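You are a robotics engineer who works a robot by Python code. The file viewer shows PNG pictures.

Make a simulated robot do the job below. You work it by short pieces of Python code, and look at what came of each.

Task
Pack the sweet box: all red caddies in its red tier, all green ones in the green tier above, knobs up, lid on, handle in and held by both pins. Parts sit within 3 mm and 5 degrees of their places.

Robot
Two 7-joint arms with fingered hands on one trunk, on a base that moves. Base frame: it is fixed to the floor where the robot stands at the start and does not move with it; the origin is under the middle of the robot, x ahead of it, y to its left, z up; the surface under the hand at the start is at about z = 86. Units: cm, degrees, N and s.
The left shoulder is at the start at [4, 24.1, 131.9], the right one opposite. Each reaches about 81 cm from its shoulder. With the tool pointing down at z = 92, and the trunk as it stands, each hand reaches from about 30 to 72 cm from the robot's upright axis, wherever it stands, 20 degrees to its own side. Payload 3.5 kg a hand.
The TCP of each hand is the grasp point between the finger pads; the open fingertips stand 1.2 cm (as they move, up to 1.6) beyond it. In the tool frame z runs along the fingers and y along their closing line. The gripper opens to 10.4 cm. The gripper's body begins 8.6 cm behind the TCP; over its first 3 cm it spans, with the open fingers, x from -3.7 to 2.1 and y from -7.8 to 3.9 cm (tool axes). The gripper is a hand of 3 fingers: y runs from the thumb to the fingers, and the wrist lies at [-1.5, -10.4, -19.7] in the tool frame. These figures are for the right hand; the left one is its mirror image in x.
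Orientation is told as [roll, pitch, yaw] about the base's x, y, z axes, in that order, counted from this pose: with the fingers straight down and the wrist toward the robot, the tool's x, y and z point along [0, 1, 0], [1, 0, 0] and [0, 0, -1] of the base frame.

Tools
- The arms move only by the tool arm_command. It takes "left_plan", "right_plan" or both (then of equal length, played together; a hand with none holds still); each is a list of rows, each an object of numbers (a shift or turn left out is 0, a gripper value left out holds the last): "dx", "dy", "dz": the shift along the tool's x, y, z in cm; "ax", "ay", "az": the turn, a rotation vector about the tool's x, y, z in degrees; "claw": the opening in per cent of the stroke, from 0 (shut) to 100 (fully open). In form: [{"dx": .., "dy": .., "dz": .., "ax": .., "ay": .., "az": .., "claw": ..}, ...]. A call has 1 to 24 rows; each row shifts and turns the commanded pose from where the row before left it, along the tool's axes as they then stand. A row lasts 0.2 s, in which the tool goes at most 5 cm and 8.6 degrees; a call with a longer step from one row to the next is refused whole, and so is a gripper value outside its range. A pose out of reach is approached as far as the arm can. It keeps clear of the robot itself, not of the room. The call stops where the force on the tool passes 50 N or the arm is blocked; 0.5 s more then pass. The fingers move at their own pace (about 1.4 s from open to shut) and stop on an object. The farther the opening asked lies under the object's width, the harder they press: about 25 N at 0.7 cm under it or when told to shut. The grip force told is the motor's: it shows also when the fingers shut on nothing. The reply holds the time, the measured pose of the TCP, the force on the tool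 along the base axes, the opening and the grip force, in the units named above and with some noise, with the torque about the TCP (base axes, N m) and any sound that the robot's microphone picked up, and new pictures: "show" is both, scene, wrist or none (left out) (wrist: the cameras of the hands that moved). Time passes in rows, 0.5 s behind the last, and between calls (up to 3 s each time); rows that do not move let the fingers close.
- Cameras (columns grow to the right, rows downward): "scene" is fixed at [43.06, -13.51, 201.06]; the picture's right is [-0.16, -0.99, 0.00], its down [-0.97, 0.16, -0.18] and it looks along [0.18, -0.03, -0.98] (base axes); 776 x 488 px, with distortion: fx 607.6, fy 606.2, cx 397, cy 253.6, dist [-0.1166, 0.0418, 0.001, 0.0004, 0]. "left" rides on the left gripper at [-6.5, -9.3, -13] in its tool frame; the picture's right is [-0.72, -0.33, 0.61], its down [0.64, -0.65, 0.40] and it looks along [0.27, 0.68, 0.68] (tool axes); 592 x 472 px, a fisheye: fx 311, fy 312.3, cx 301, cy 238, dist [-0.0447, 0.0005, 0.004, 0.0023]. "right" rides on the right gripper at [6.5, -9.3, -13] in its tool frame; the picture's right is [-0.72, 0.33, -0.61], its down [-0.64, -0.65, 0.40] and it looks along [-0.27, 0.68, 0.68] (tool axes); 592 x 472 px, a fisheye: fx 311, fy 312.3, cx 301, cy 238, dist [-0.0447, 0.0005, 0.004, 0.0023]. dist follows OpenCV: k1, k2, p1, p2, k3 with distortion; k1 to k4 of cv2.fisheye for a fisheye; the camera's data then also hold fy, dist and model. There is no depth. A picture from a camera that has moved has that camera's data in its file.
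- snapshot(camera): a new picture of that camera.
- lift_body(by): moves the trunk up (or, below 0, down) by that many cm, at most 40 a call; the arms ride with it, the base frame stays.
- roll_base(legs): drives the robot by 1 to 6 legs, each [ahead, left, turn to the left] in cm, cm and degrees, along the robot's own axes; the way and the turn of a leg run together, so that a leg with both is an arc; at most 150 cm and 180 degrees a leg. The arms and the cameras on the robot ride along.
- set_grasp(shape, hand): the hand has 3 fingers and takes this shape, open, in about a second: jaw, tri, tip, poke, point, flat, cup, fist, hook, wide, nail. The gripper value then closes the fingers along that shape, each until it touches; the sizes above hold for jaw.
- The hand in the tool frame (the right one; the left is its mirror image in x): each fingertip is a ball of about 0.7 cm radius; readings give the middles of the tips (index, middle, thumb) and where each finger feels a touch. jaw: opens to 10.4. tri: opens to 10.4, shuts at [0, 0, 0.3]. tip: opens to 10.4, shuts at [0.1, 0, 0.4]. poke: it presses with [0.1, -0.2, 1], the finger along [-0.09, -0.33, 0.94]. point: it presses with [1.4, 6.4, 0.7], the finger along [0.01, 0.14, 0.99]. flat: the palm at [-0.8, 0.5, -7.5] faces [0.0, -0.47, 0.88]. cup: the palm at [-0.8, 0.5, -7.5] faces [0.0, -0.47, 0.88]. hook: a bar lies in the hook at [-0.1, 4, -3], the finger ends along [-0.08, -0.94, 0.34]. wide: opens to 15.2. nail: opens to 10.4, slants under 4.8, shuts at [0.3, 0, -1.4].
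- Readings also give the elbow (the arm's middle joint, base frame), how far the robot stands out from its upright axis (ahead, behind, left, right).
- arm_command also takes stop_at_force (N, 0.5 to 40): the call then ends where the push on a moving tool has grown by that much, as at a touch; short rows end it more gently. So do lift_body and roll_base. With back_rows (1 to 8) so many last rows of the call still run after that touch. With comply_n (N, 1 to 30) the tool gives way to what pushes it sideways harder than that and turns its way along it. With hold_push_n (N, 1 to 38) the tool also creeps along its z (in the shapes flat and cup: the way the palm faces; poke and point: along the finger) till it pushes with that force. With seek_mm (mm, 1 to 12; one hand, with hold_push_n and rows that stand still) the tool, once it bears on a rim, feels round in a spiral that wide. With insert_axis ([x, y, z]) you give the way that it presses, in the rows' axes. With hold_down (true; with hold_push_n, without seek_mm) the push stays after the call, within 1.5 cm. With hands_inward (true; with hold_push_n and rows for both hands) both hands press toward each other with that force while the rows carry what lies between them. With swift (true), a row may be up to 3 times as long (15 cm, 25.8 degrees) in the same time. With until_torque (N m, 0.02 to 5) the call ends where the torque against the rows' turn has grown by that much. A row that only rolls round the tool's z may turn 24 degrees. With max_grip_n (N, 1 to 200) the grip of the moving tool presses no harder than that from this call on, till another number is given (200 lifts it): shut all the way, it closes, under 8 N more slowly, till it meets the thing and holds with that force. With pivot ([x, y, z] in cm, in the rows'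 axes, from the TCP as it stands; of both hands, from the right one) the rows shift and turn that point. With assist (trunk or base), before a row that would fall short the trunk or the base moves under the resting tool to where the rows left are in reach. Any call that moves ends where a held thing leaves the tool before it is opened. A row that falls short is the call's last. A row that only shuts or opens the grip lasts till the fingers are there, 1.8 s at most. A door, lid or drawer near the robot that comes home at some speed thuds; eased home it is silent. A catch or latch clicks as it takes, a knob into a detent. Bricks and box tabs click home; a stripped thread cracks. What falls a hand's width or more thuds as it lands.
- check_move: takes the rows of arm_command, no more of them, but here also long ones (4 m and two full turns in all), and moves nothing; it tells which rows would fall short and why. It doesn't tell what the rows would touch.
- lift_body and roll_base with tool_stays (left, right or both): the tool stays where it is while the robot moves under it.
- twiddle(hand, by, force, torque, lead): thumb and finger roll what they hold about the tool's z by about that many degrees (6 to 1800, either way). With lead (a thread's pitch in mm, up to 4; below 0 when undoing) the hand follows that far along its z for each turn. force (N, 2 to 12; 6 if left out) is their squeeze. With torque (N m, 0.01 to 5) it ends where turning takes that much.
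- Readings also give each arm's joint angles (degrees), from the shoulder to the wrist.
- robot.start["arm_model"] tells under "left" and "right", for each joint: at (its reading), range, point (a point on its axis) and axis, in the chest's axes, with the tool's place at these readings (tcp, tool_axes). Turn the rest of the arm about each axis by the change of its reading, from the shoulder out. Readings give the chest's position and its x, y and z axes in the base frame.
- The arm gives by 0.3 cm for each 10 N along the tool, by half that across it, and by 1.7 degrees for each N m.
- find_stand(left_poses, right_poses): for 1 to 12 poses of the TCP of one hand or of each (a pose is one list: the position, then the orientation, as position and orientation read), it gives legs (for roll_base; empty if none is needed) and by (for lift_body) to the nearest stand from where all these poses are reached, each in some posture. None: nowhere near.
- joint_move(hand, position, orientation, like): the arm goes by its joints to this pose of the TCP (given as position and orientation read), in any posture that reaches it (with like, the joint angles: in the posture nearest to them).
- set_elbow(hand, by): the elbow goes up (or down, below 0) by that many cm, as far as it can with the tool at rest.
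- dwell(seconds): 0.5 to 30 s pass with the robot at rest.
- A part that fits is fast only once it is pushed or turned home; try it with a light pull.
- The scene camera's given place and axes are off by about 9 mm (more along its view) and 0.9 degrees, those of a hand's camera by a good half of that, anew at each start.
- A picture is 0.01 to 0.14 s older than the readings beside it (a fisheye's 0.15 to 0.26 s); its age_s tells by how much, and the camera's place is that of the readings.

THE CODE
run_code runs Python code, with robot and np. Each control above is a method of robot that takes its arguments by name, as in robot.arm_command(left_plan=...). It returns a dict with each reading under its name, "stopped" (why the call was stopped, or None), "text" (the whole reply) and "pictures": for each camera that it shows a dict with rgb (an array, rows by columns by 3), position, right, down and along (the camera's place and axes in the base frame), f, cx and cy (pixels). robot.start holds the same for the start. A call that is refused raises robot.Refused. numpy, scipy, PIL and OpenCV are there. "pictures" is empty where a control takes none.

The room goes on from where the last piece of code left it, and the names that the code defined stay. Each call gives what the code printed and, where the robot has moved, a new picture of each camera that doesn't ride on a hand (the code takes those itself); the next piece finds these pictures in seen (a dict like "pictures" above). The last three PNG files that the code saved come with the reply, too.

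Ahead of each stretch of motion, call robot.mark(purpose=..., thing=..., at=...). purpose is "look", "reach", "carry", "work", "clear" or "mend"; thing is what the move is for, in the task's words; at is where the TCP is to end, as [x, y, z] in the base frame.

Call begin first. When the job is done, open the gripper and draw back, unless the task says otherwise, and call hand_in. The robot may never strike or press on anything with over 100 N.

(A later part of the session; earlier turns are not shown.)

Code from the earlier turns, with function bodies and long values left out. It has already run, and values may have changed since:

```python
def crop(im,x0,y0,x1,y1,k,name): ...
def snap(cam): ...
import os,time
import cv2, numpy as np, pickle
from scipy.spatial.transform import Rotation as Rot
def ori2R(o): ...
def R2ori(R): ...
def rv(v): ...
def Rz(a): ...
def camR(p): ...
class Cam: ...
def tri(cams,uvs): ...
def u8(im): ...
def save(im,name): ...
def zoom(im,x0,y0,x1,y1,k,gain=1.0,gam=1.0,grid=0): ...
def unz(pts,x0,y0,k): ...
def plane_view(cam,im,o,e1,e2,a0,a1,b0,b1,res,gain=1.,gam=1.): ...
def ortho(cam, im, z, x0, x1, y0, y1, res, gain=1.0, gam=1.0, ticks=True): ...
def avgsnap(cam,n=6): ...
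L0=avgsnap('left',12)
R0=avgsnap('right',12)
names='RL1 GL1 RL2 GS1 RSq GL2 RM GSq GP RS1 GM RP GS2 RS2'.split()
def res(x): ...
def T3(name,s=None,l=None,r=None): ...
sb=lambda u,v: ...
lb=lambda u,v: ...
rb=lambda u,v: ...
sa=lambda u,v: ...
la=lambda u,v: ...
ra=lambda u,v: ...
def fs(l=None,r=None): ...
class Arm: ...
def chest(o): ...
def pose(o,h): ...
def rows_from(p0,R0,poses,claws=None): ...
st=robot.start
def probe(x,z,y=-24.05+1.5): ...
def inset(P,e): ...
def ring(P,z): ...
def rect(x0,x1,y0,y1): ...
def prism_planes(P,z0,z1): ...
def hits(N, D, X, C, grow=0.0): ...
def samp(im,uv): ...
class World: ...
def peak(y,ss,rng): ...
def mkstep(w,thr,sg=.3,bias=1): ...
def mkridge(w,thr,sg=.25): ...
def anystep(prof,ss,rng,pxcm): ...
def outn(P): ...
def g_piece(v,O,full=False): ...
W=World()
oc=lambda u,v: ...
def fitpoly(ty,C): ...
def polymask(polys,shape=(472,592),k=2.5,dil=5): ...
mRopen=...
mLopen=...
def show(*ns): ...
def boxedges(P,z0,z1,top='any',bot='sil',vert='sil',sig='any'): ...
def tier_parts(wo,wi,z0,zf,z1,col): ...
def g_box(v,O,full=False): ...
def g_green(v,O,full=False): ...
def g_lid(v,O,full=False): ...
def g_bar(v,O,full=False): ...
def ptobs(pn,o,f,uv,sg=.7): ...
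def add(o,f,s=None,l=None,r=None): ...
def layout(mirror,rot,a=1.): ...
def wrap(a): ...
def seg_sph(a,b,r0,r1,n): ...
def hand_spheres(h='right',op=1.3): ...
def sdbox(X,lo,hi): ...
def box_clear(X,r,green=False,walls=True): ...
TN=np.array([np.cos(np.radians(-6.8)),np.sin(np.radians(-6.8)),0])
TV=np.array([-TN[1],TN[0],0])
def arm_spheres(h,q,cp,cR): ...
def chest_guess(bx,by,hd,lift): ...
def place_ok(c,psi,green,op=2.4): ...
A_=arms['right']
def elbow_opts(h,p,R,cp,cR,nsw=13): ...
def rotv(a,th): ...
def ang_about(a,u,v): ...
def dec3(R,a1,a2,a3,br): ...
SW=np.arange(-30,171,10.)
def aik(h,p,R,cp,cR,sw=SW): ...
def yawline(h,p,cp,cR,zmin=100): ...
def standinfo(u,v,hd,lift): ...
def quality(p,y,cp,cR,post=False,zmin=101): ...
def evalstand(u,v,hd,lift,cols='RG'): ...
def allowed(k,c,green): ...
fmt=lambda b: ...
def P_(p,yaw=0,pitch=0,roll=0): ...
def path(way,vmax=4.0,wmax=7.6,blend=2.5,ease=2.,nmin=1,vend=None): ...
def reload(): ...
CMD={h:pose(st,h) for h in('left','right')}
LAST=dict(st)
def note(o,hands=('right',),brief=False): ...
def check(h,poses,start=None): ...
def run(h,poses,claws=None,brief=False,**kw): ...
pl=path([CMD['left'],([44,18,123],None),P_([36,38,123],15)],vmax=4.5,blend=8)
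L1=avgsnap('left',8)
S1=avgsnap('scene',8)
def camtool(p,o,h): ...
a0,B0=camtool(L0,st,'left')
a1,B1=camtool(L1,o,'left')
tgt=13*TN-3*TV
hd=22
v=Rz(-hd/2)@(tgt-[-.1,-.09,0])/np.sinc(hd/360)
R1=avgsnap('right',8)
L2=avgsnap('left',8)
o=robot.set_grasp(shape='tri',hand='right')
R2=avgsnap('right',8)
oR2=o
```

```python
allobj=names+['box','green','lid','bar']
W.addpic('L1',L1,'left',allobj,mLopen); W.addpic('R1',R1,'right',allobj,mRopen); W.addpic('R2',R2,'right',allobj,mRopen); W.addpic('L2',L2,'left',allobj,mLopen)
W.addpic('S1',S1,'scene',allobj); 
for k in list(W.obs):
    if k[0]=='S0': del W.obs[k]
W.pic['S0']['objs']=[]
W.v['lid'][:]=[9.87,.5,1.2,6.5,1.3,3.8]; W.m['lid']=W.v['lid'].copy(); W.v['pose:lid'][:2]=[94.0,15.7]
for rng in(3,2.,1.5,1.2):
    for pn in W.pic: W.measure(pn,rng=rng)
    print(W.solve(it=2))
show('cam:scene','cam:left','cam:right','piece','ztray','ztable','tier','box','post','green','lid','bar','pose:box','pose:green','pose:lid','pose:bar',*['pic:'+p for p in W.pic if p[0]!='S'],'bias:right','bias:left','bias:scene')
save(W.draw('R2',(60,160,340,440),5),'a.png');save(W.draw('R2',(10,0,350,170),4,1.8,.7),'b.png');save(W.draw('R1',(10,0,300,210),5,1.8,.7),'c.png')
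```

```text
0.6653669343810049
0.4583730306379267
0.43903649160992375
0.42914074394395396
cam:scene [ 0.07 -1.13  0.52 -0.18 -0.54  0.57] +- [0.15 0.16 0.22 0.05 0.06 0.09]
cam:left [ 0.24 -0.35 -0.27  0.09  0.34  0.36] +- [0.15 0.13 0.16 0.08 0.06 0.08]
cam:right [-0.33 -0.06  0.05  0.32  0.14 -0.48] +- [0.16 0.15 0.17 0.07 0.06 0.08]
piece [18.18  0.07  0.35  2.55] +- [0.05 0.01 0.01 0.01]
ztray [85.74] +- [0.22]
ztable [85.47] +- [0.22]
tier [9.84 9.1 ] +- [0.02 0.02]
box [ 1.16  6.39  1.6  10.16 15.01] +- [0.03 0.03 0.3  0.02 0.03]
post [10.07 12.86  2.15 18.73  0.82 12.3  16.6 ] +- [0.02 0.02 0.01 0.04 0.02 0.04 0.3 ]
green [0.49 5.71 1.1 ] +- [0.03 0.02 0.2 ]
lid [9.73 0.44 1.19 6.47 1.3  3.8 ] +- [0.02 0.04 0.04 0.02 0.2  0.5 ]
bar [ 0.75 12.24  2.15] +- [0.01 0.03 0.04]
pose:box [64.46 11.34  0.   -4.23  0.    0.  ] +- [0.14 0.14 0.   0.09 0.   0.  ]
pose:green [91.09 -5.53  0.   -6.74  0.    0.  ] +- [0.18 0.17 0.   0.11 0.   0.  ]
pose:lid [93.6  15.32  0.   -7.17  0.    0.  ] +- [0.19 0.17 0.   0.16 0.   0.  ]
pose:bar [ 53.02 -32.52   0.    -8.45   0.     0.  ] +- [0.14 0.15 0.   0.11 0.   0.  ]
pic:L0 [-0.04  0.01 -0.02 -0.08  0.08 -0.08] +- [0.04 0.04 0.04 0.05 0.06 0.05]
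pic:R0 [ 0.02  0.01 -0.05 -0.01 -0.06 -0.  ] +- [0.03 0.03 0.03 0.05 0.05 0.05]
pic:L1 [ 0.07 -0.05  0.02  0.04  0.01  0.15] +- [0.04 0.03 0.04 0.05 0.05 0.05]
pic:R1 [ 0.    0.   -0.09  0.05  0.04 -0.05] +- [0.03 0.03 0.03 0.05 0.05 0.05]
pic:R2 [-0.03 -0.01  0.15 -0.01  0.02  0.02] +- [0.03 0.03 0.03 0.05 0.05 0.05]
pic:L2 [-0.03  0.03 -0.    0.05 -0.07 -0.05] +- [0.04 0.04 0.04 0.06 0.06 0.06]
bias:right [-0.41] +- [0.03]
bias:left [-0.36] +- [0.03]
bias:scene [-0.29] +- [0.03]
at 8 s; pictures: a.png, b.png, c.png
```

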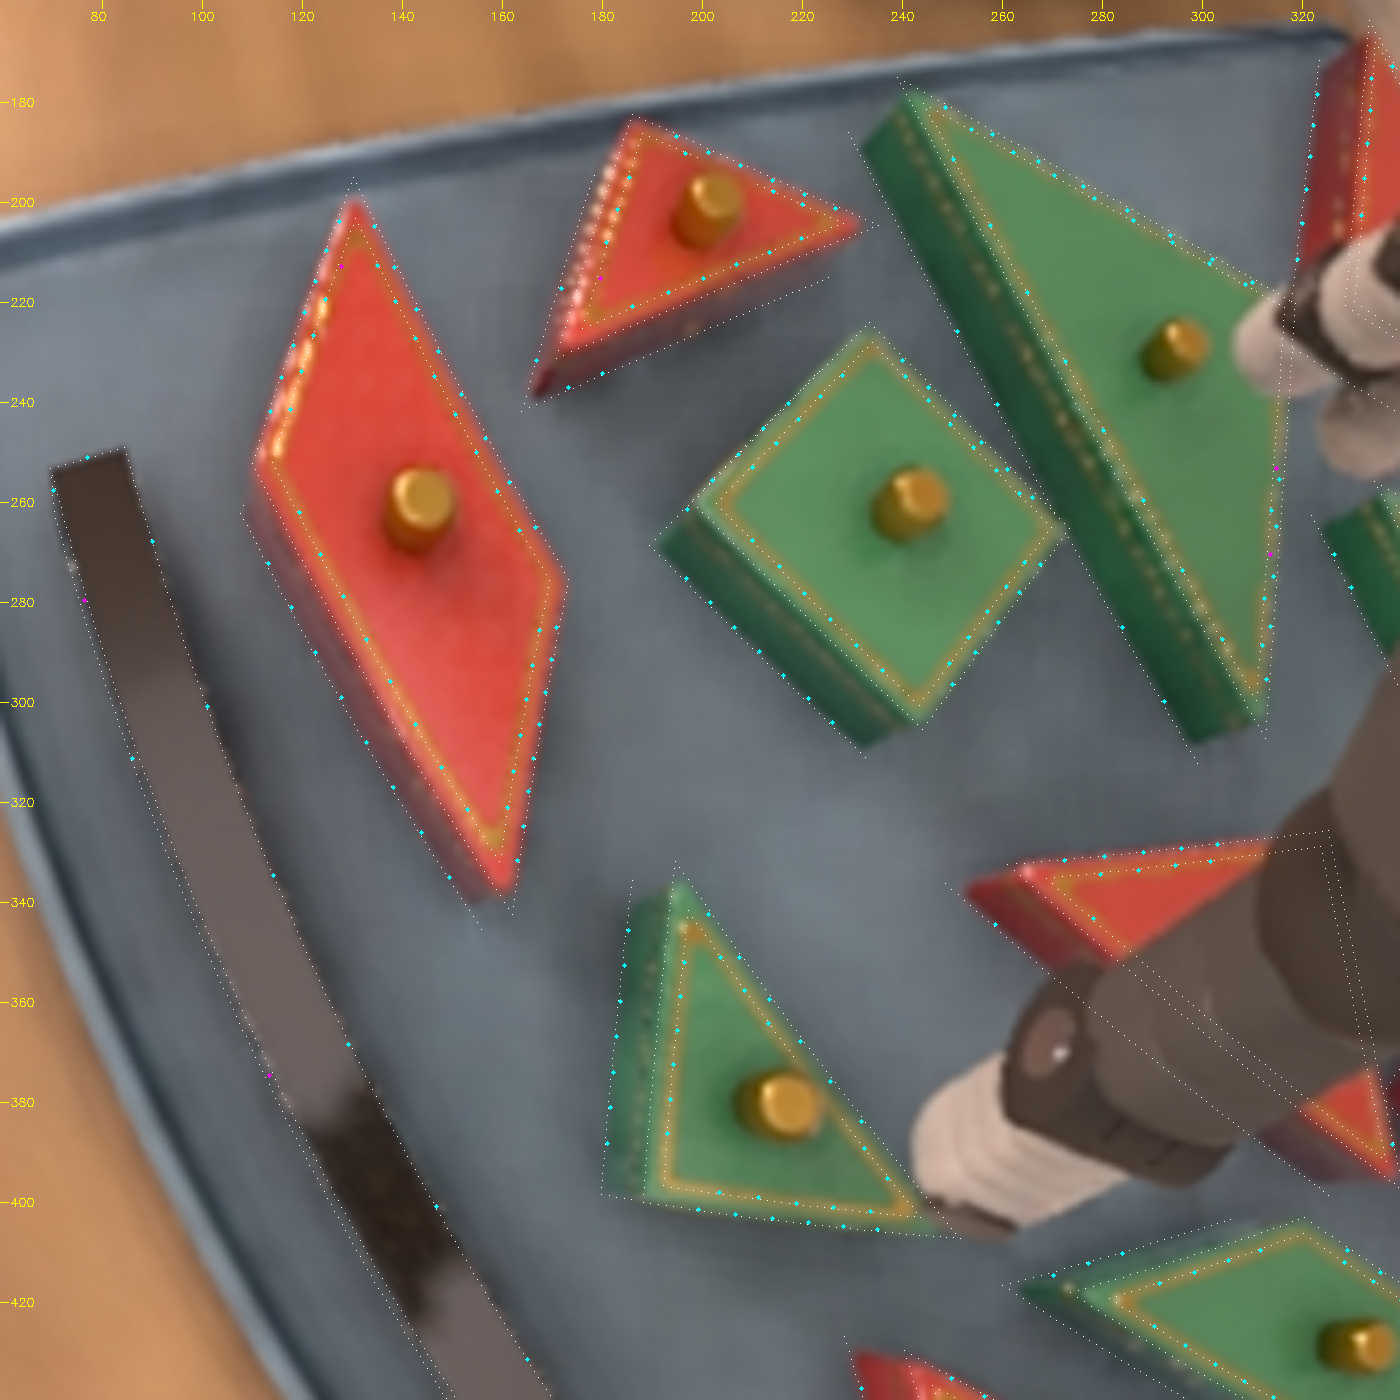

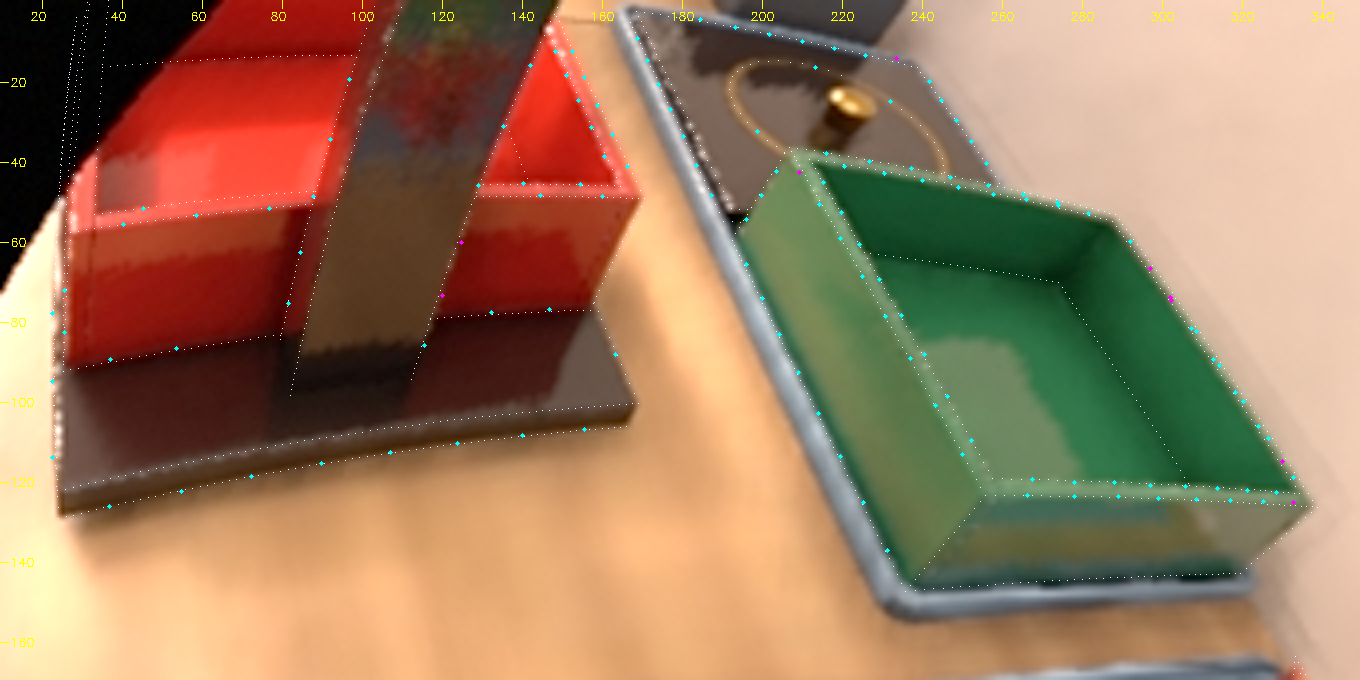

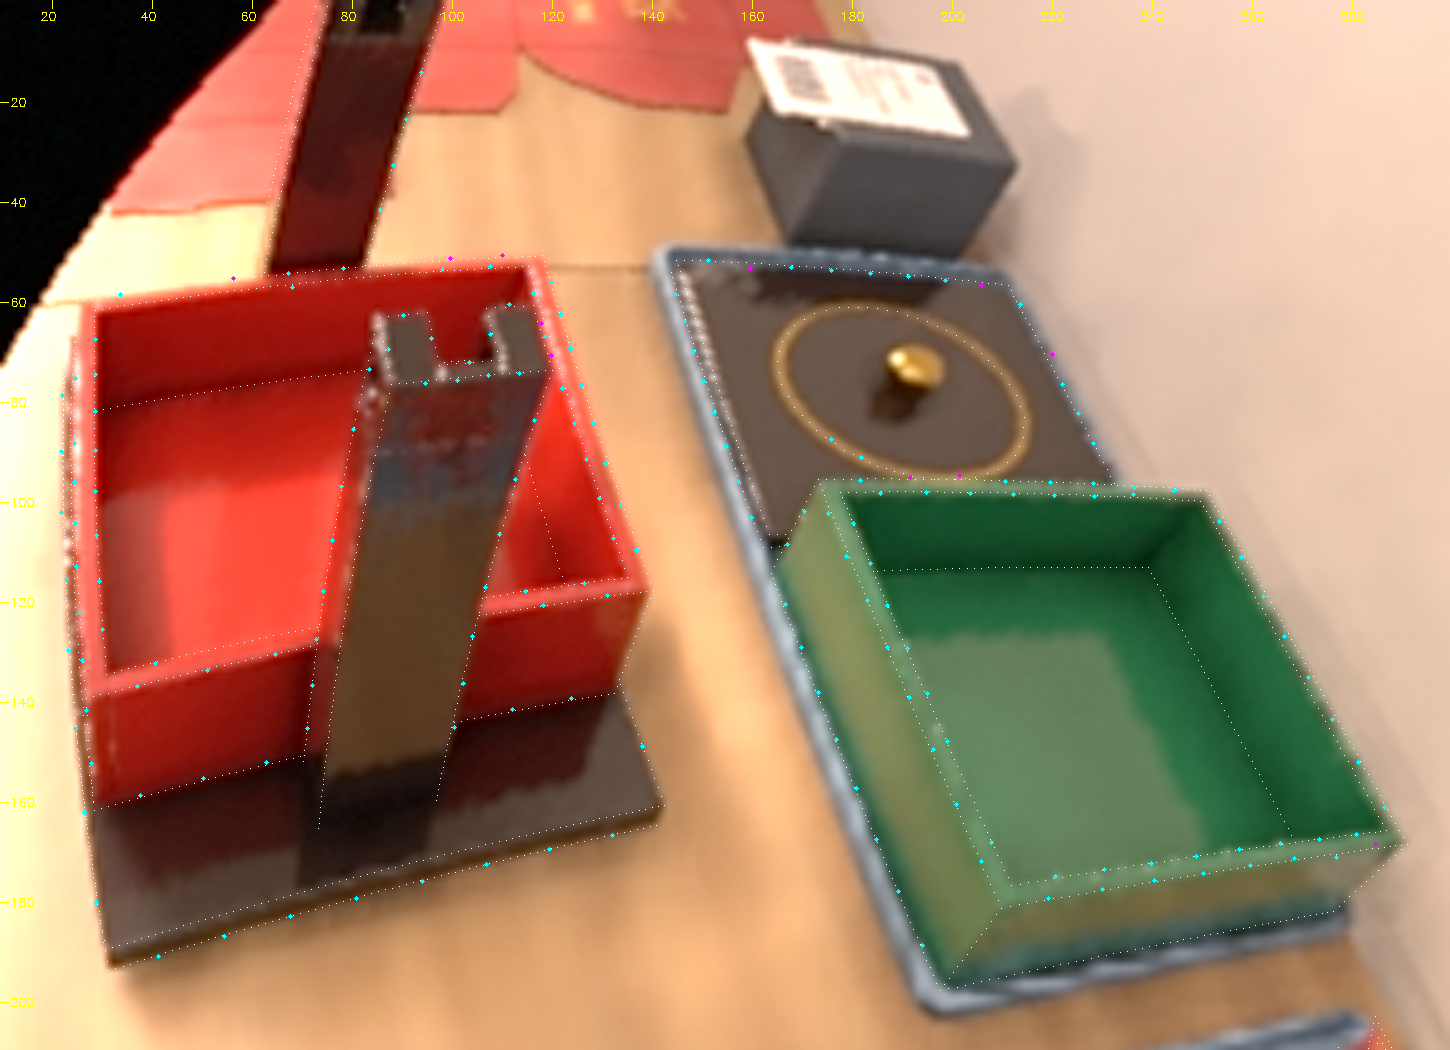

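```python
for pn in W.pic:
    if pn[0]!='S': W.sg['pic:'+pn][:]=[.08]*3+[.1]*3
W.solve(it=2); show('cam:right','piece','ztray','pose:box',*['pic:'+p for p in W.pic if p[0]!='S'])
def overlay(im,cam,box,k,curves,gain=1.3,gam=.8,grid=10):
    z=zoom(im,*box,k,gain,gam,grid)
    for X,col in curves:
        for u in (cam.proj(np.array(X,float))-np.array(box[:2])+.5)*k-.5:
            if 0<=u[0]<z.shape[1]-1 and 0<=u[1]<z.shape[0]-1: z[int(u[1]+.5),int(u[0]+.5)]=col; z[int(u[1]+.5)+0,min(int(u[0]+1.5),z.shape[1]-1)]=col
    return z
def circ(c,r,n=(0,0,1),N=48):
    n=np.array(n,float);n/=np.linalg.norm(n);a=np.cross(n,[.3,.5,.8] if abs(n[2])<.9 else [1,0,0]);a/=np.linalg.norm(a);b=np.cross(n,a);th=np.arange(N)*2*np.pi/N
    return np.array(c)+r*(np.cos(th)[:,None]*a+np.sin(th)[:,None]*b)
tiles=[]
for pn,n in(('R2','RP'),('R2','GSq'),('R2','GL2'),('R2','RS1'),('R2','GS2'),('R2','RSq'),('R0','RP'),('R0','GM')):
    c=W.cam(pn); t,R=W.opose(n); top=t+[0,0,W.v['piece'][3]]; u=c.proj(top+[0,0,.6]).astype(int)
    tiles.append(overlay(W.pic[pn]['im'],c,(u[0]-15,u[1]-15,u[0]+15,u[1]+15),12,[(circ(top,.6),(0,255,255)),(circ(top+[0,0,1.2],.6),(255,255,255))]))
save(np.vstack([np.hstack(tiles[:4]),np.hstack(tiles[4:])]),'a.png')
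c=W.cam('R2',True); tp,tR=pose(oR2,'right')
cur=[]
for f in oR2['right_fingertips']:
    X=tp+tR@np.array(f); cur.append((circ(X,.7,X-c.t),(0,255,255)))
save(overlay(R2['rgb'],c,(230,170,420,420),6,cur),'b.png')
```

```text
cam:right [-0.35 -0.07  0.03  0.3   0.15 -0.47] +- [0.18 0.18 0.19 0.09 0.08 0.1 ]
piece [18.2   0.07  0.35  2.55] +- [0.06 0.01 0.01 0.01]
ztray [85.67] +- [0.24]
pose:box [64.48 11.41  0.   -4.23  0.    0.  ] +- [0.19 0.17 0.   0.12 0.   0.  ]
pic:L0 [-0.05  0.   -0.04 -0.08  0.13 -0.06] +- [0.07 0.07 0.06 0.06 0.07 0.06]
pic:R0 [ 0.01  0.02 -0.1  -0.02 -0.06 -0.01] +- [0.06 0.06 0.06 0.06 0.06 0.06]
pic:L1 [ 0.12 -0.07  0.02  0.03 -0.02  0.17] +- [0.06 0.06 0.06 0.06 0.07 0.06]
pic:R1 [ 0.   -0.01 -0.08  0.06  0.05 -0.06] +- [0.05 0.05 0.05 0.06 0.06 0.06]
pic:R2 [-0.04 -0.02  0.18 -0.    0.03  0.02] +- [0.05 0.05 0.05 0.06 0.06 0.06]
pic:L2 [-0.06  0.05 -0.01  0.07 -0.07 -0.06] +- [0.07 0.07 0.07 0.07 0.07 0.07]
at 8 s; pictures: a.png, b.png
```

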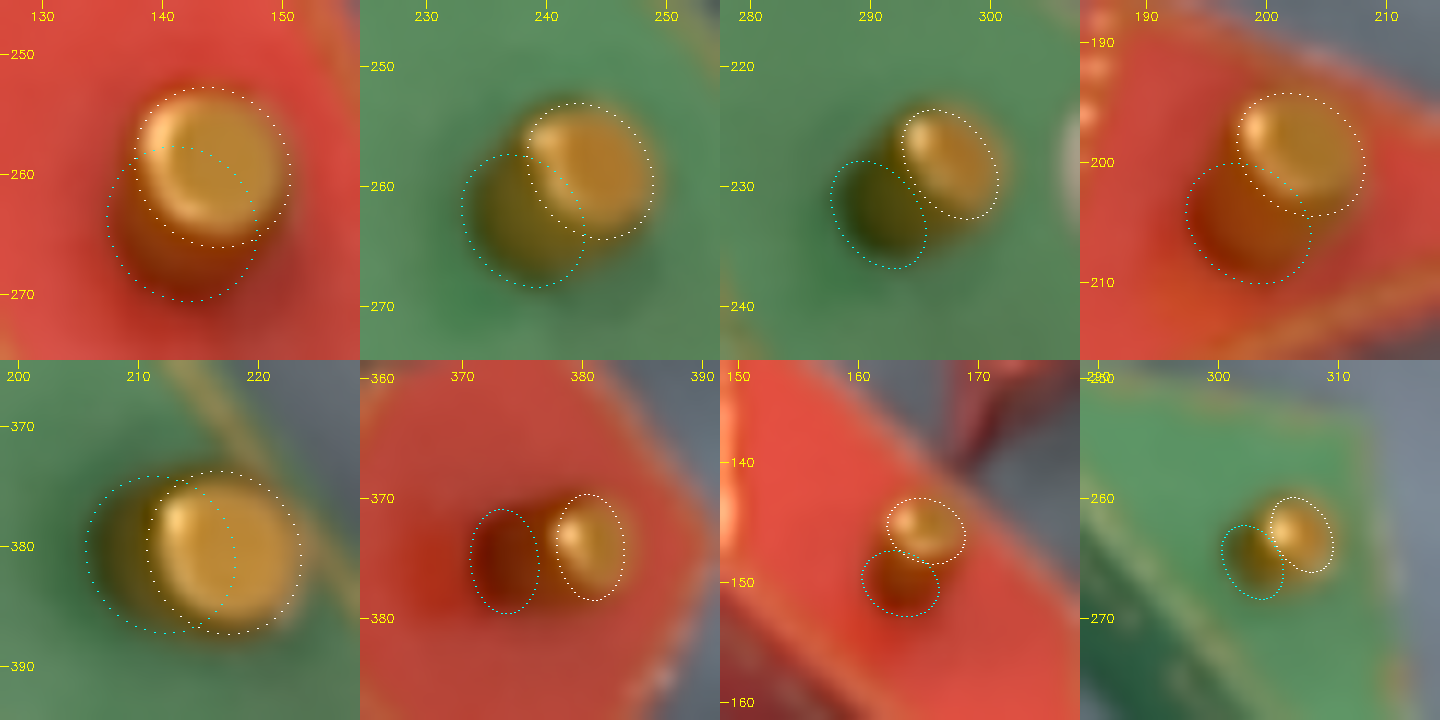

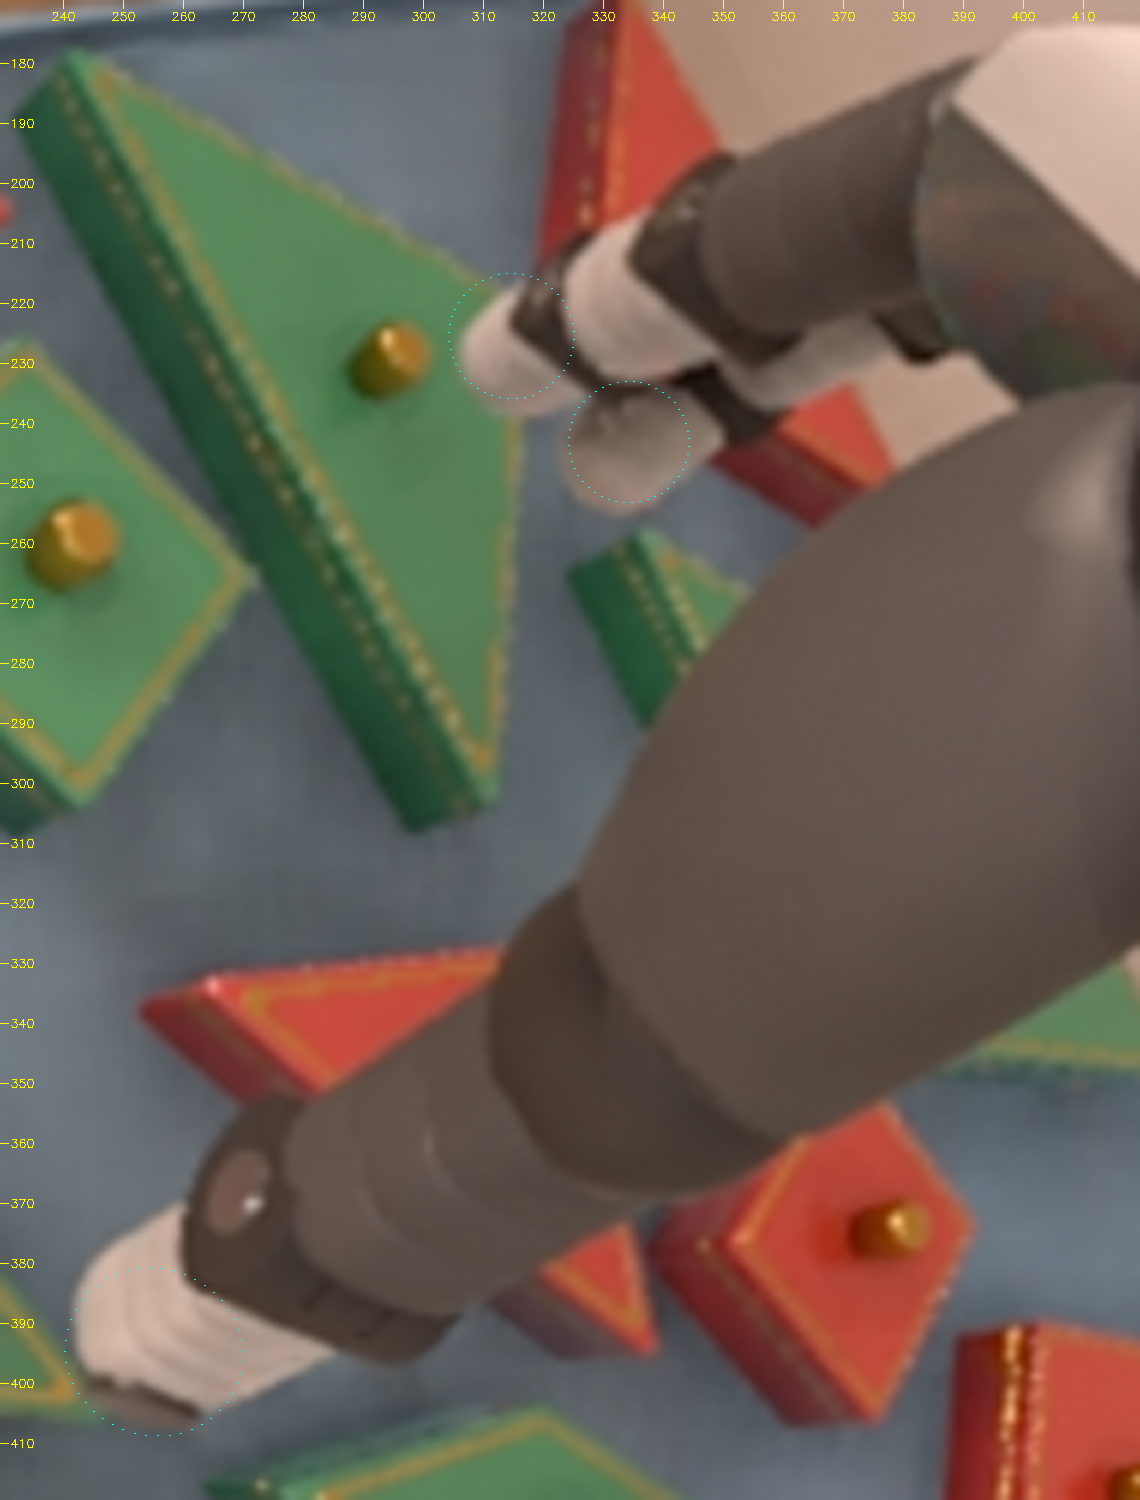

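```python
cp,cR_=chest(LAST); qn=np.array(LAST['right_joint angles'])
for n in names: print(n,W.v['pose:'+n][[0,1,3]])
for tgt,yw in(([82,-31,98],5),([78,-31,99],10)):
  Q,mg,el,w=aik('right',*P_(tgt,yw),cp,cR_)
  for i in(10,12,14):
    q=Q[i,3]; tr=np.array([cp+cR_@A_.fk(qn+(q-qn)*s)[0] for s in np.linspace(0,1,9)])
    print(tgt,SW[i],q.round(),mg[i,3].round(),el[i].round()); print('   ',tr.round().tolist())
```

```text
RL1 [ 91.97 -30.27  82.68]
GL1 [ 88.02 -48.27  91.83]
RL2 [ 79.32 -61.76  -8.23]
GS1 [ 83.74 -38.47 -98.25]
RSq [ 76.82 -49.71   4.63]
GL2 [ 78.2  -28.29 -94.31]
RM [ 70.57 -40.84 -74.24]
GSq [ 69.15 -28.29  15.74]
GP [ 66.18 -48.57 -73.32]
RS1 [ 68.59 -20.99  -0.28]
GM [  61.56  -56.45 -101.28]
RP [ 59.88 -24.09 -89.25]
GS2 [ 59.56 -35.99  90.77]
RS2 [  58.12  -45.86 -115.46]
[82, -31, 98] 70.0 [ 52.  71. -30.  93.  58. -72.  30.] 43.0 [ 48. -46. 111.]
    [[62.0, -33.0, 102.0], [68.0, -34.0, 103.0], [73.0, -36.0, 104.0], [77.0, -37.0, 105.0], [80.0, -39.0, 105.0], [82.0, -39.0, 104.0], [83.0, -38.0, 102.0], [83.0, -35.0, 100.0], [82.0, -31.0, 98.0]]
[82, -31, 98] 90.0 [ 98.  78. -90.  93.  68. -59.  37.] 51.0 [ 48. -48. 118.]
    [[62.0, -33.0, 102.0], [67.0, -37.0, 103.0], [70.0, -41.0, 103.0], [73.0, -43.0, 102.0], [75.0, -44.0, 100.0], [77.0, -43.0, 98.0], [79.0, -40.0, 96.0], [81.0, -36.0, 96.0], [82.0, -31.0, 98.0]]
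[82, -31, 98] 110.0 [ 145.   71. -149.   93.   78.  -45.   43.] -2.0 [ 48. -46. 124.]
    [[62.0, -33.0, 102.0], [65.0, -39.0, 102.0], [67.0, -42.0, 100.0], [69.0, -42.0, 96.0], [71.0, -39.0, 92.0], [74.0, -35.0, 89.0], [77.0, -31.0, 90.0], [79.0, -30.0, 92.0], [82.0, -31.0, 98.0]]
[78, -31, 99] 70.0 [ 34.  74. -12. 102.  62. -74.  28.] 41.0 [ 45. -49. 111.]
    [[62.0, -33.0, 102.0], [67.0, -33.0, 103.0], [72.0, -33.0, 104.0], [76.0, -33.0, 105.0], [78.0, -34.0, 105.0], [80.0, -35.0, 104.0], [80.0, -34.0, 103.0], [79.0, -33.0, 101.0], [78.0, -31.0, 99.0]]
[78, -31, 99] 90.0 [108.  85. -99. 102.  71. -59.  35.] 42.0 [ 45. -50. 118.]
    [[62.0, -33.0, 102.0], [66.0, -37.0, 103.0], [69.0, -41.0, 104.0], [71.0, -43.0, 102.0], [73.0, -43.0, 100.0], [74.0, -42.0, 98.0], [76.0, -39.0, 97.0], [77.0, -35.0, 97.0], [78.0, -31.0, 99.0]]
[78, -31, 99] 110.0 [ 167.   73. -170.  102.   79.  -43.   40.] -23.0 [ 45. -48. 125.]
    [[62.0, -33.0, 102.0], [64.0, -39.0, 102.0], [66.0, -41.0, 99.0], [67.0, -40.0, 95.0], [70.0, -35.0, 91.0], [72.0, -30.0, 90.0], [74.0, -27.0, 91.0], [76.0, -27.0, 94.0], [78.0, -31.0, 99.0]]
at 8 s; pictures: none, as the robot has not moved
```

```python
robot.mark(purpose='reach',thing='large red caddy',at=[91.97,-30.27,89.4])
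o=robot.joint_move(hand='right',position=[81,-31,99],orientation=[0,0,4],like=[56,73,-35,95,60,-70,31])
CMD['right']=P_([81,-31,99],4); note(o); print(o['chest position'])
def takepic(n,h='right',k=8,objs=None,mask=None):
    p=avgsnap(h,k); W.addpic(n,p,h,objs or ACT,mask); W.pic[n]['tool']=pose(LAST,h); W.pic[n]['read']=dict(LAST); W.sg['pic:'+n][:]=[.08]*3+[.1]*3 if h!='scene' else 1e-3
    return p
ACT=list(allobj)
p=takepic('R3',mask=mRopen)
for rng in(3,2.,1.3):
    W.measure('R3',rng=rng); W.solve(it=2)
show('cam:right','piece','ztray','pose:RL1',*['pic:'+p for p in W.pic if p[0]=='R']); print(camtool(p,LAST,'right')[0])
save(W.draw('R3',None,2.5),'a.png')
```

```text
right t 11.1 pos [ 81.06 -30.95  98.93] ori [-0.2, 0.0, 4.1] err [ 0.06  0.05 -0.07] [-0.2  -0.01  0.1 ] F [0.1, 0.7, -0.1] T [0.02, -0.02, 0.01] open 10.21 grip 0.1
   q [53.7, 73.8, -33.7, 95.5, 59.6, -72.3, 33.3] elbow [47.25, -47.27, 112.76] tips [[1.02, 5.81, 0.34], [-0.92, 5.94, 0.4], [0.02, -5.88, 0.23]]
[17.37, -2.59, 118.2]
cam:right [-0.51 -0.1  -0.16  0.28  0.2  -0.38] +- [0.17 0.15 0.18 0.08 0.06 0.08]
piece [18.11  0.07  0.34  2.55] +- [0.04 0.01 0.   0.01]
ztray [85.87] +- [0.22]
pose:RL1 [ 91.62 -30.27   0.    82.64   0.     0.  ] +- [0.18 0.18 0.   0.12 0.   0.  ]
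pic:R0 [ 0.02  0.05 -0.08 -0.05 -0.04 -0.03] +- [0.05 0.06 0.06 0.06 0.06 0.05]
pic:R1 [-0.01  0.05 -0.1   0.04  0.08 -0.08] +- [0.05 0.05 0.05 0.05 0.05 0.05]
pic:R2 [-0.01  0.01  0.14 -0.03  0.06 -0.  ] +- [0.05 0.05 0.04 0.05 0.05 0.05]
pic:R3 [-0.04 -0.11  0.03  0.08 -0.07  0.08] +- [0.06 0.06 0.06 0.05 0.06 0.05]
[  6.52  -9.33 -13.13]
at 11 s; pictures: scene, a.png
```

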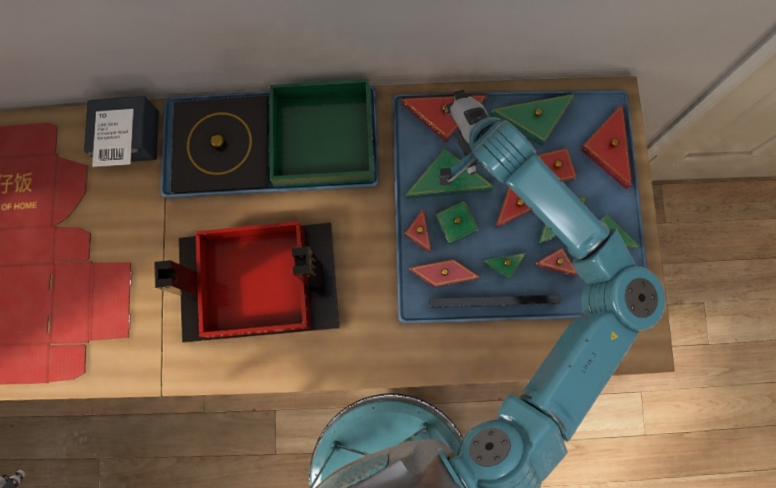

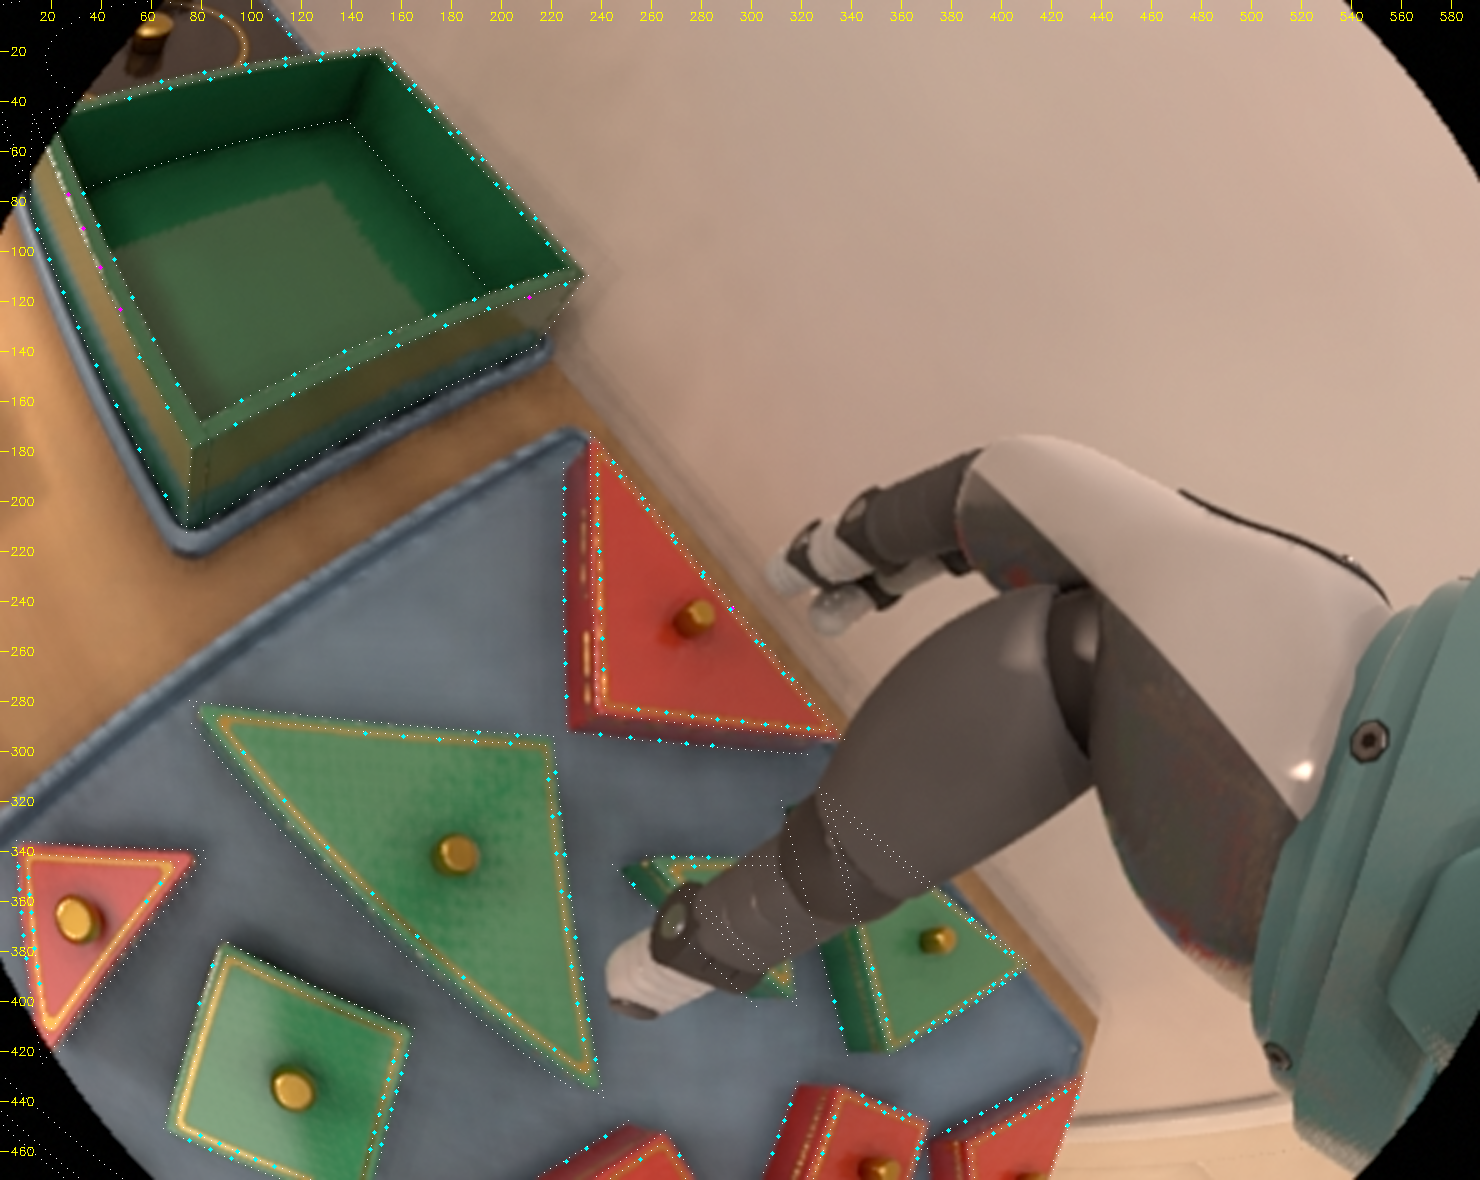

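```python
W.measure('R3',rng=4)
save(W.draw('R3',(0,260,260,472),5),'a.png')
for o_ in ACT:
    if ('R3',o_) in W.obs and len(W.obs[('R3',o_)]['e']): print(o_,len(W.obs[('R3',o_)]['e']),W.resid('R3',o_).round(1)[:20])
```

```text
RL1 44 [1.1 1.6 2.1 1.2 1.4 1.5 0.6 0.2 0.1 0.3 0.8 0.8 0.6 0.3 0.2 0.1 0.  0.  0.1 0.2]
GL1 27 [ 0.7  1.7  0.6  0.2  0.1  0.2 -0.2  0.3  0.4  0.5  0.1  0.3  0.2 -0.1  0.1  1.3  1.7 -0.5 -0.4 -0.3]
RL2 15 [ 0.3  0.5 -0.  -0.3 -0.5 -0.5  0.4  6.9  6.7 -0.6 -0.2 -0.2 -0.  -0.   0.1]
GS1 5 [-0.4 -0.2 -0.3  0.3 -1.1]
RSq 17 [ 0.   0.7 -0.  -0.2 -0.2 -0.2 -0.5 -0.4 -0.4 -0.2  1.4 -0.6 -0.5 -0.4 -0.2  0.5  0.1]
GL2 40 [ 0.7  0.6  0.8  1.   0.8  0.7  0.7  0.9  0.5  0.3  0.9  1.3  0.9  1.3  1.5  1.5 -0.4 -0.4 -0.6 -0.7]
RM 5 [ 0.5  0.3  0.5  0.4 -1.5]
GSq 51 [ 0.4  0.3 -0.1  0.1  0.1  0.2 -0.2  0.  -0.4 -0.1  0.   0.  -0.2  0.3 -0.4 -0.6 -0.6  1.   0.9  0.8]
RS1 42 [ 1.8  1.7  1.5  1.7  2.1  1.7  1.9  2.3 -0.  -0.8 -0.5 -0.4 -0.4  8.8  9.   9.2  9.1  8.4  8.3  8.6]
green 65 [ 0.7  0.9  0.8  1.5  1.6  0.7  1.3  1.  -0.2 -0.1 -1.  -0.5 -0.3  0.  -1.3 -1.  -1.1 -0.9 -1.1 -0.6]
lid 3 [-0.4 -0.5  0.8]
at 11 s; pictures: a.png
```

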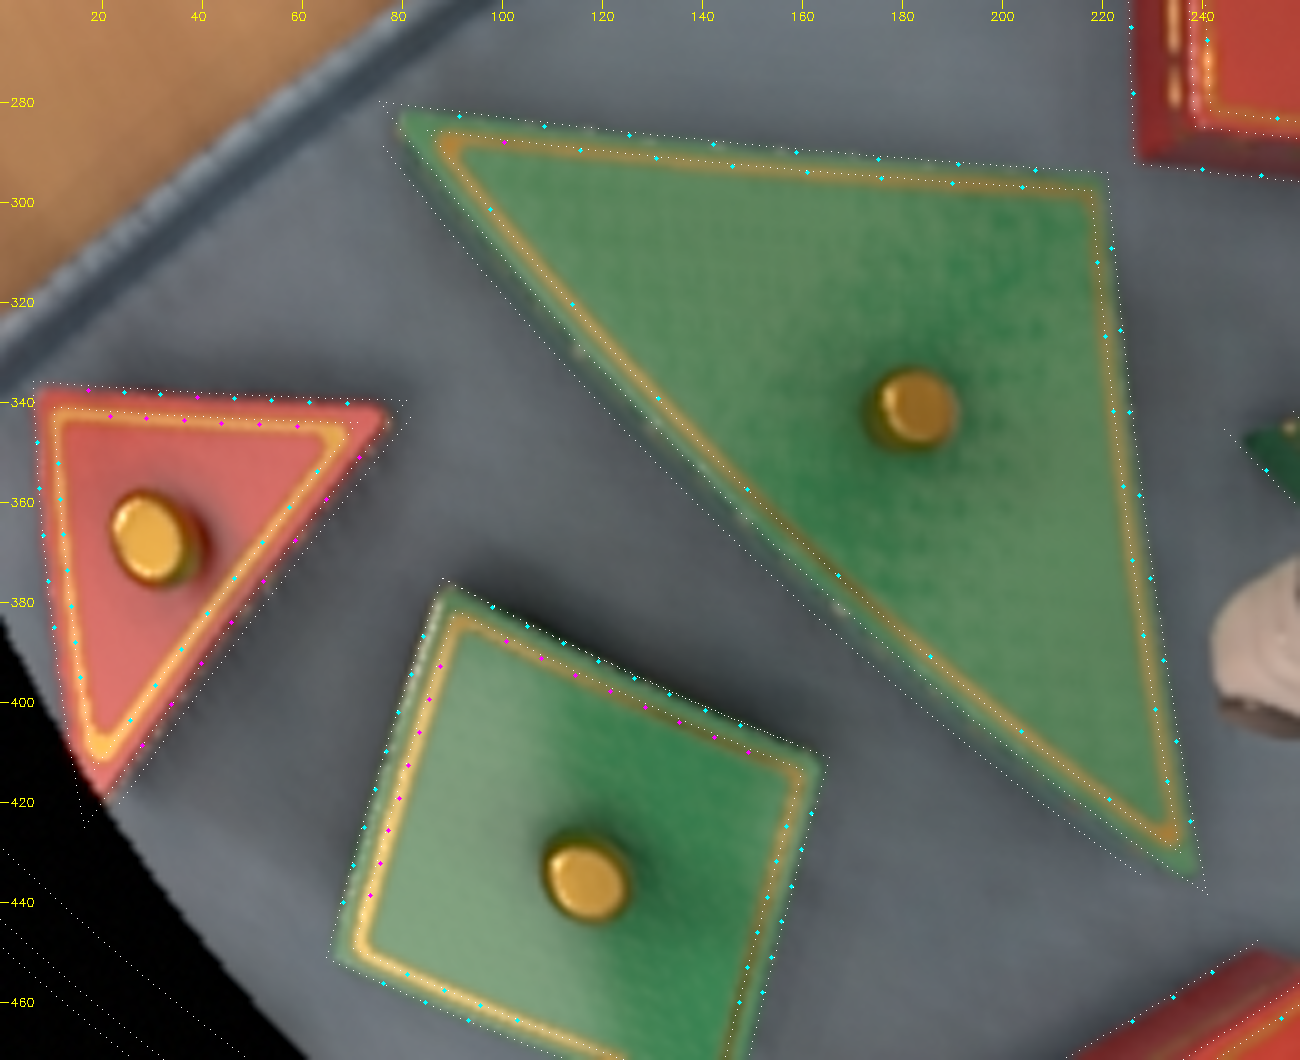

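```python
def refit(pns,rngs=(4,3,2,1.5),free=None,objs=None,it=2):
    for rng in rngs:
        for pn in pns: W.measure(pn,objs,rng=rng)
        m=W.solve(free,it=it,keys=None if free is None else [k for k in W.obs if any(d in free for d in W.deps(*k))])
    return m
t=time.time(); print(refit(['R3'],(2,1.5))); print(refit(list(W.pic),(1.3,)),time.time()-t)
show('cam:right','piece','ztray','pose:RL1','pose:box','tier','box',*['pic:'+p for p in W.pic if p[0]=='R'])
def knob(n): 
    t,R=W.opose(n); return t+R@[0,0,W.v['piece'][3]]
k=knob('RL1'); print(k)
pl=path([CMD['right'],(k+[-2,0,6],None),P_(k+[0,0,3.6],-2)],blend=3,vmax=3)
print(len(pl)); check('right',pl)
o=run('right',pl,[26]*len(pl))
p=takepic('R4'); s=takepic('S4','scene',4,objs=['box'])
save(zoom(p['rgb'],0,0,592,472,2.5,1.3,.8,20),'a.png')
```

```text
0.4343556959403775
0.43458936459960934 11.843730449676514
cam:right [-0.54 -0.14 -0.18  0.27  0.19 -0.38] +- [0.17 0.15 0.18 0.07 0.06 0.08]
piece [18.1   0.07  0.35  2.54] +- [0.04 0.01 0.   0.01]
ztray [85.91] +- [0.22]
pose:RL1 [ 91.57 -30.21   0.    82.62   0.     0.  ] +- [0.18 0.18 0.   0.12 0.   0.  ]
pose:box [64.24 11.35  0.   -4.31  0.    0.  ] +- [0.15 0.15 0.   0.1  0.   0.  ]
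tier [9.81 9.08] +- [0.02 0.02]
box [ 1.16  6.38  1.6  10.13 14.96] +- [0.03 0.03 0.3  0.02 0.03]
pic:R0 [ 0.02  0.06 -0.08 -0.03 -0.03 -0.04] +- [0.05 0.06 0.06 0.06 0.06 0.05]
pic:R1 [-0.02  0.06 -0.1   0.06  0.1  -0.08] +- [0.05 0.05 0.05 0.05 0.05 0.05]
pic:R2 [-0.01  0.02  0.14 -0.    0.07 -0.01] +- [0.05 0.05 0.04 0.05 0.05 0.05]
pic:R3 [-0.02 -0.15  0.03  0.   -0.12  0.08] +- [0.06 0.06 0.06 0.05 0.06 0.05]
[ 91.57 -30.21  88.45]
7
check: every row is in reach
right t 13.0 pos [ 91.65 -30.27  92.15] ori [-0.1, 0.0, -1.8] err [ 0.08 -0.06  0.1 ] [-0.1  0.   0.2] F [-0.5, -0.8, 0.1] T [-0.01, -0.01, 0.03] open 2.56 grip 0.1
   q [66.3, 50.1, -38.8, 57.4, 46.1, -64.3, 21.5] elbow [54.13, -37.47, 108.88] tips [[0.78, 1.82, 0.27], [-0.9, 1.77, 0.22], [-0.01, -1.63, 0.26]]
    right joints allow a turn about the tool's z of : [60.0, -40.0]
Traceback (most recent call last):
  File "code26", line 14, in <module>
    p=takepic('R4'); s=takepic('S4','scene',4,objs=['box'])
                       ~~~~~~~^^^^^^^^^^^^^^^^^^^^^^^^^^^^^
  File "code24", line 5, in takepic
    p=avgsnap(h,k); W.addpic(n,p,h,objs or ACT,mask); W.pic[n]['tool']=pose(LAST,h); W.pic[n]['read']=dict(LAST); W.sg['pic:'+n][:]=[.08]*3+[.1]*3 if h!='scene' else 1e-3
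                                                                       ~~~~^^^^^^^^
KeyError: 'scene_position'
at 13 s; pictures: scene
```

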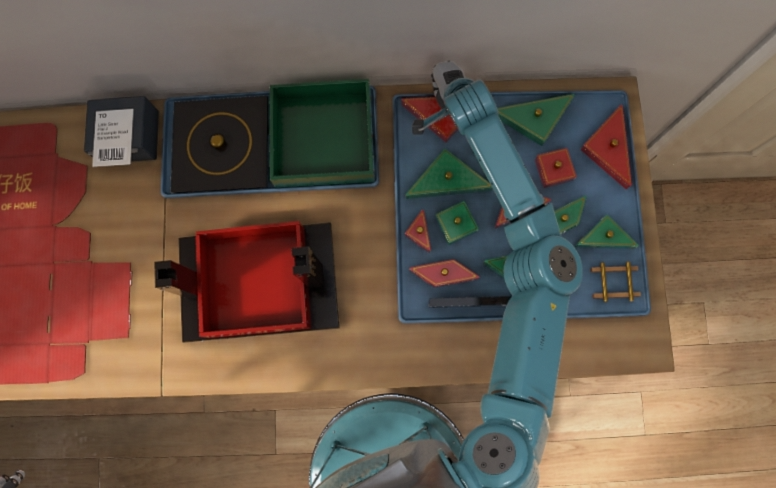

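```python
def takepic(n,h='right',k=6,objs=None,mask=None):
    p=avgsnap(h,k); W.addpic(n,p,h,ACT if objs is None else objs,mask); W.pic[n]['read']=dict(LAST)
    W.pic[n]['tool']=pose(LAST,h if h!='scene' else 'right')
    if h!='scene': W.sg['pic:'+n][:]=[.08]*3+[.1]*3
    return p
W.pic['S4']['objs']=[]
p=W.pic['R4']['p']
save(zoom(p['rgb'],0,0,592,472,2.5,1.3,.8,20),'a.png')
c=W.cam('R4',True); tp,tR=W.pic['R4']['tool']
cur=[(circ(tp+tR@np.array(f),.7,tp+tR@np.array(f)-c.t),(0,255,255)) for f in LAST['right_fingertips']]
save(overlay(p['rgb'],c,(230,190,430,390),7,cur),'b.png'); print(camtool(p,LAST,'right')[0])
```

```text
[  6.7   -9.27 -13.05]
at 13 s; pictures: a.png, b.png
```

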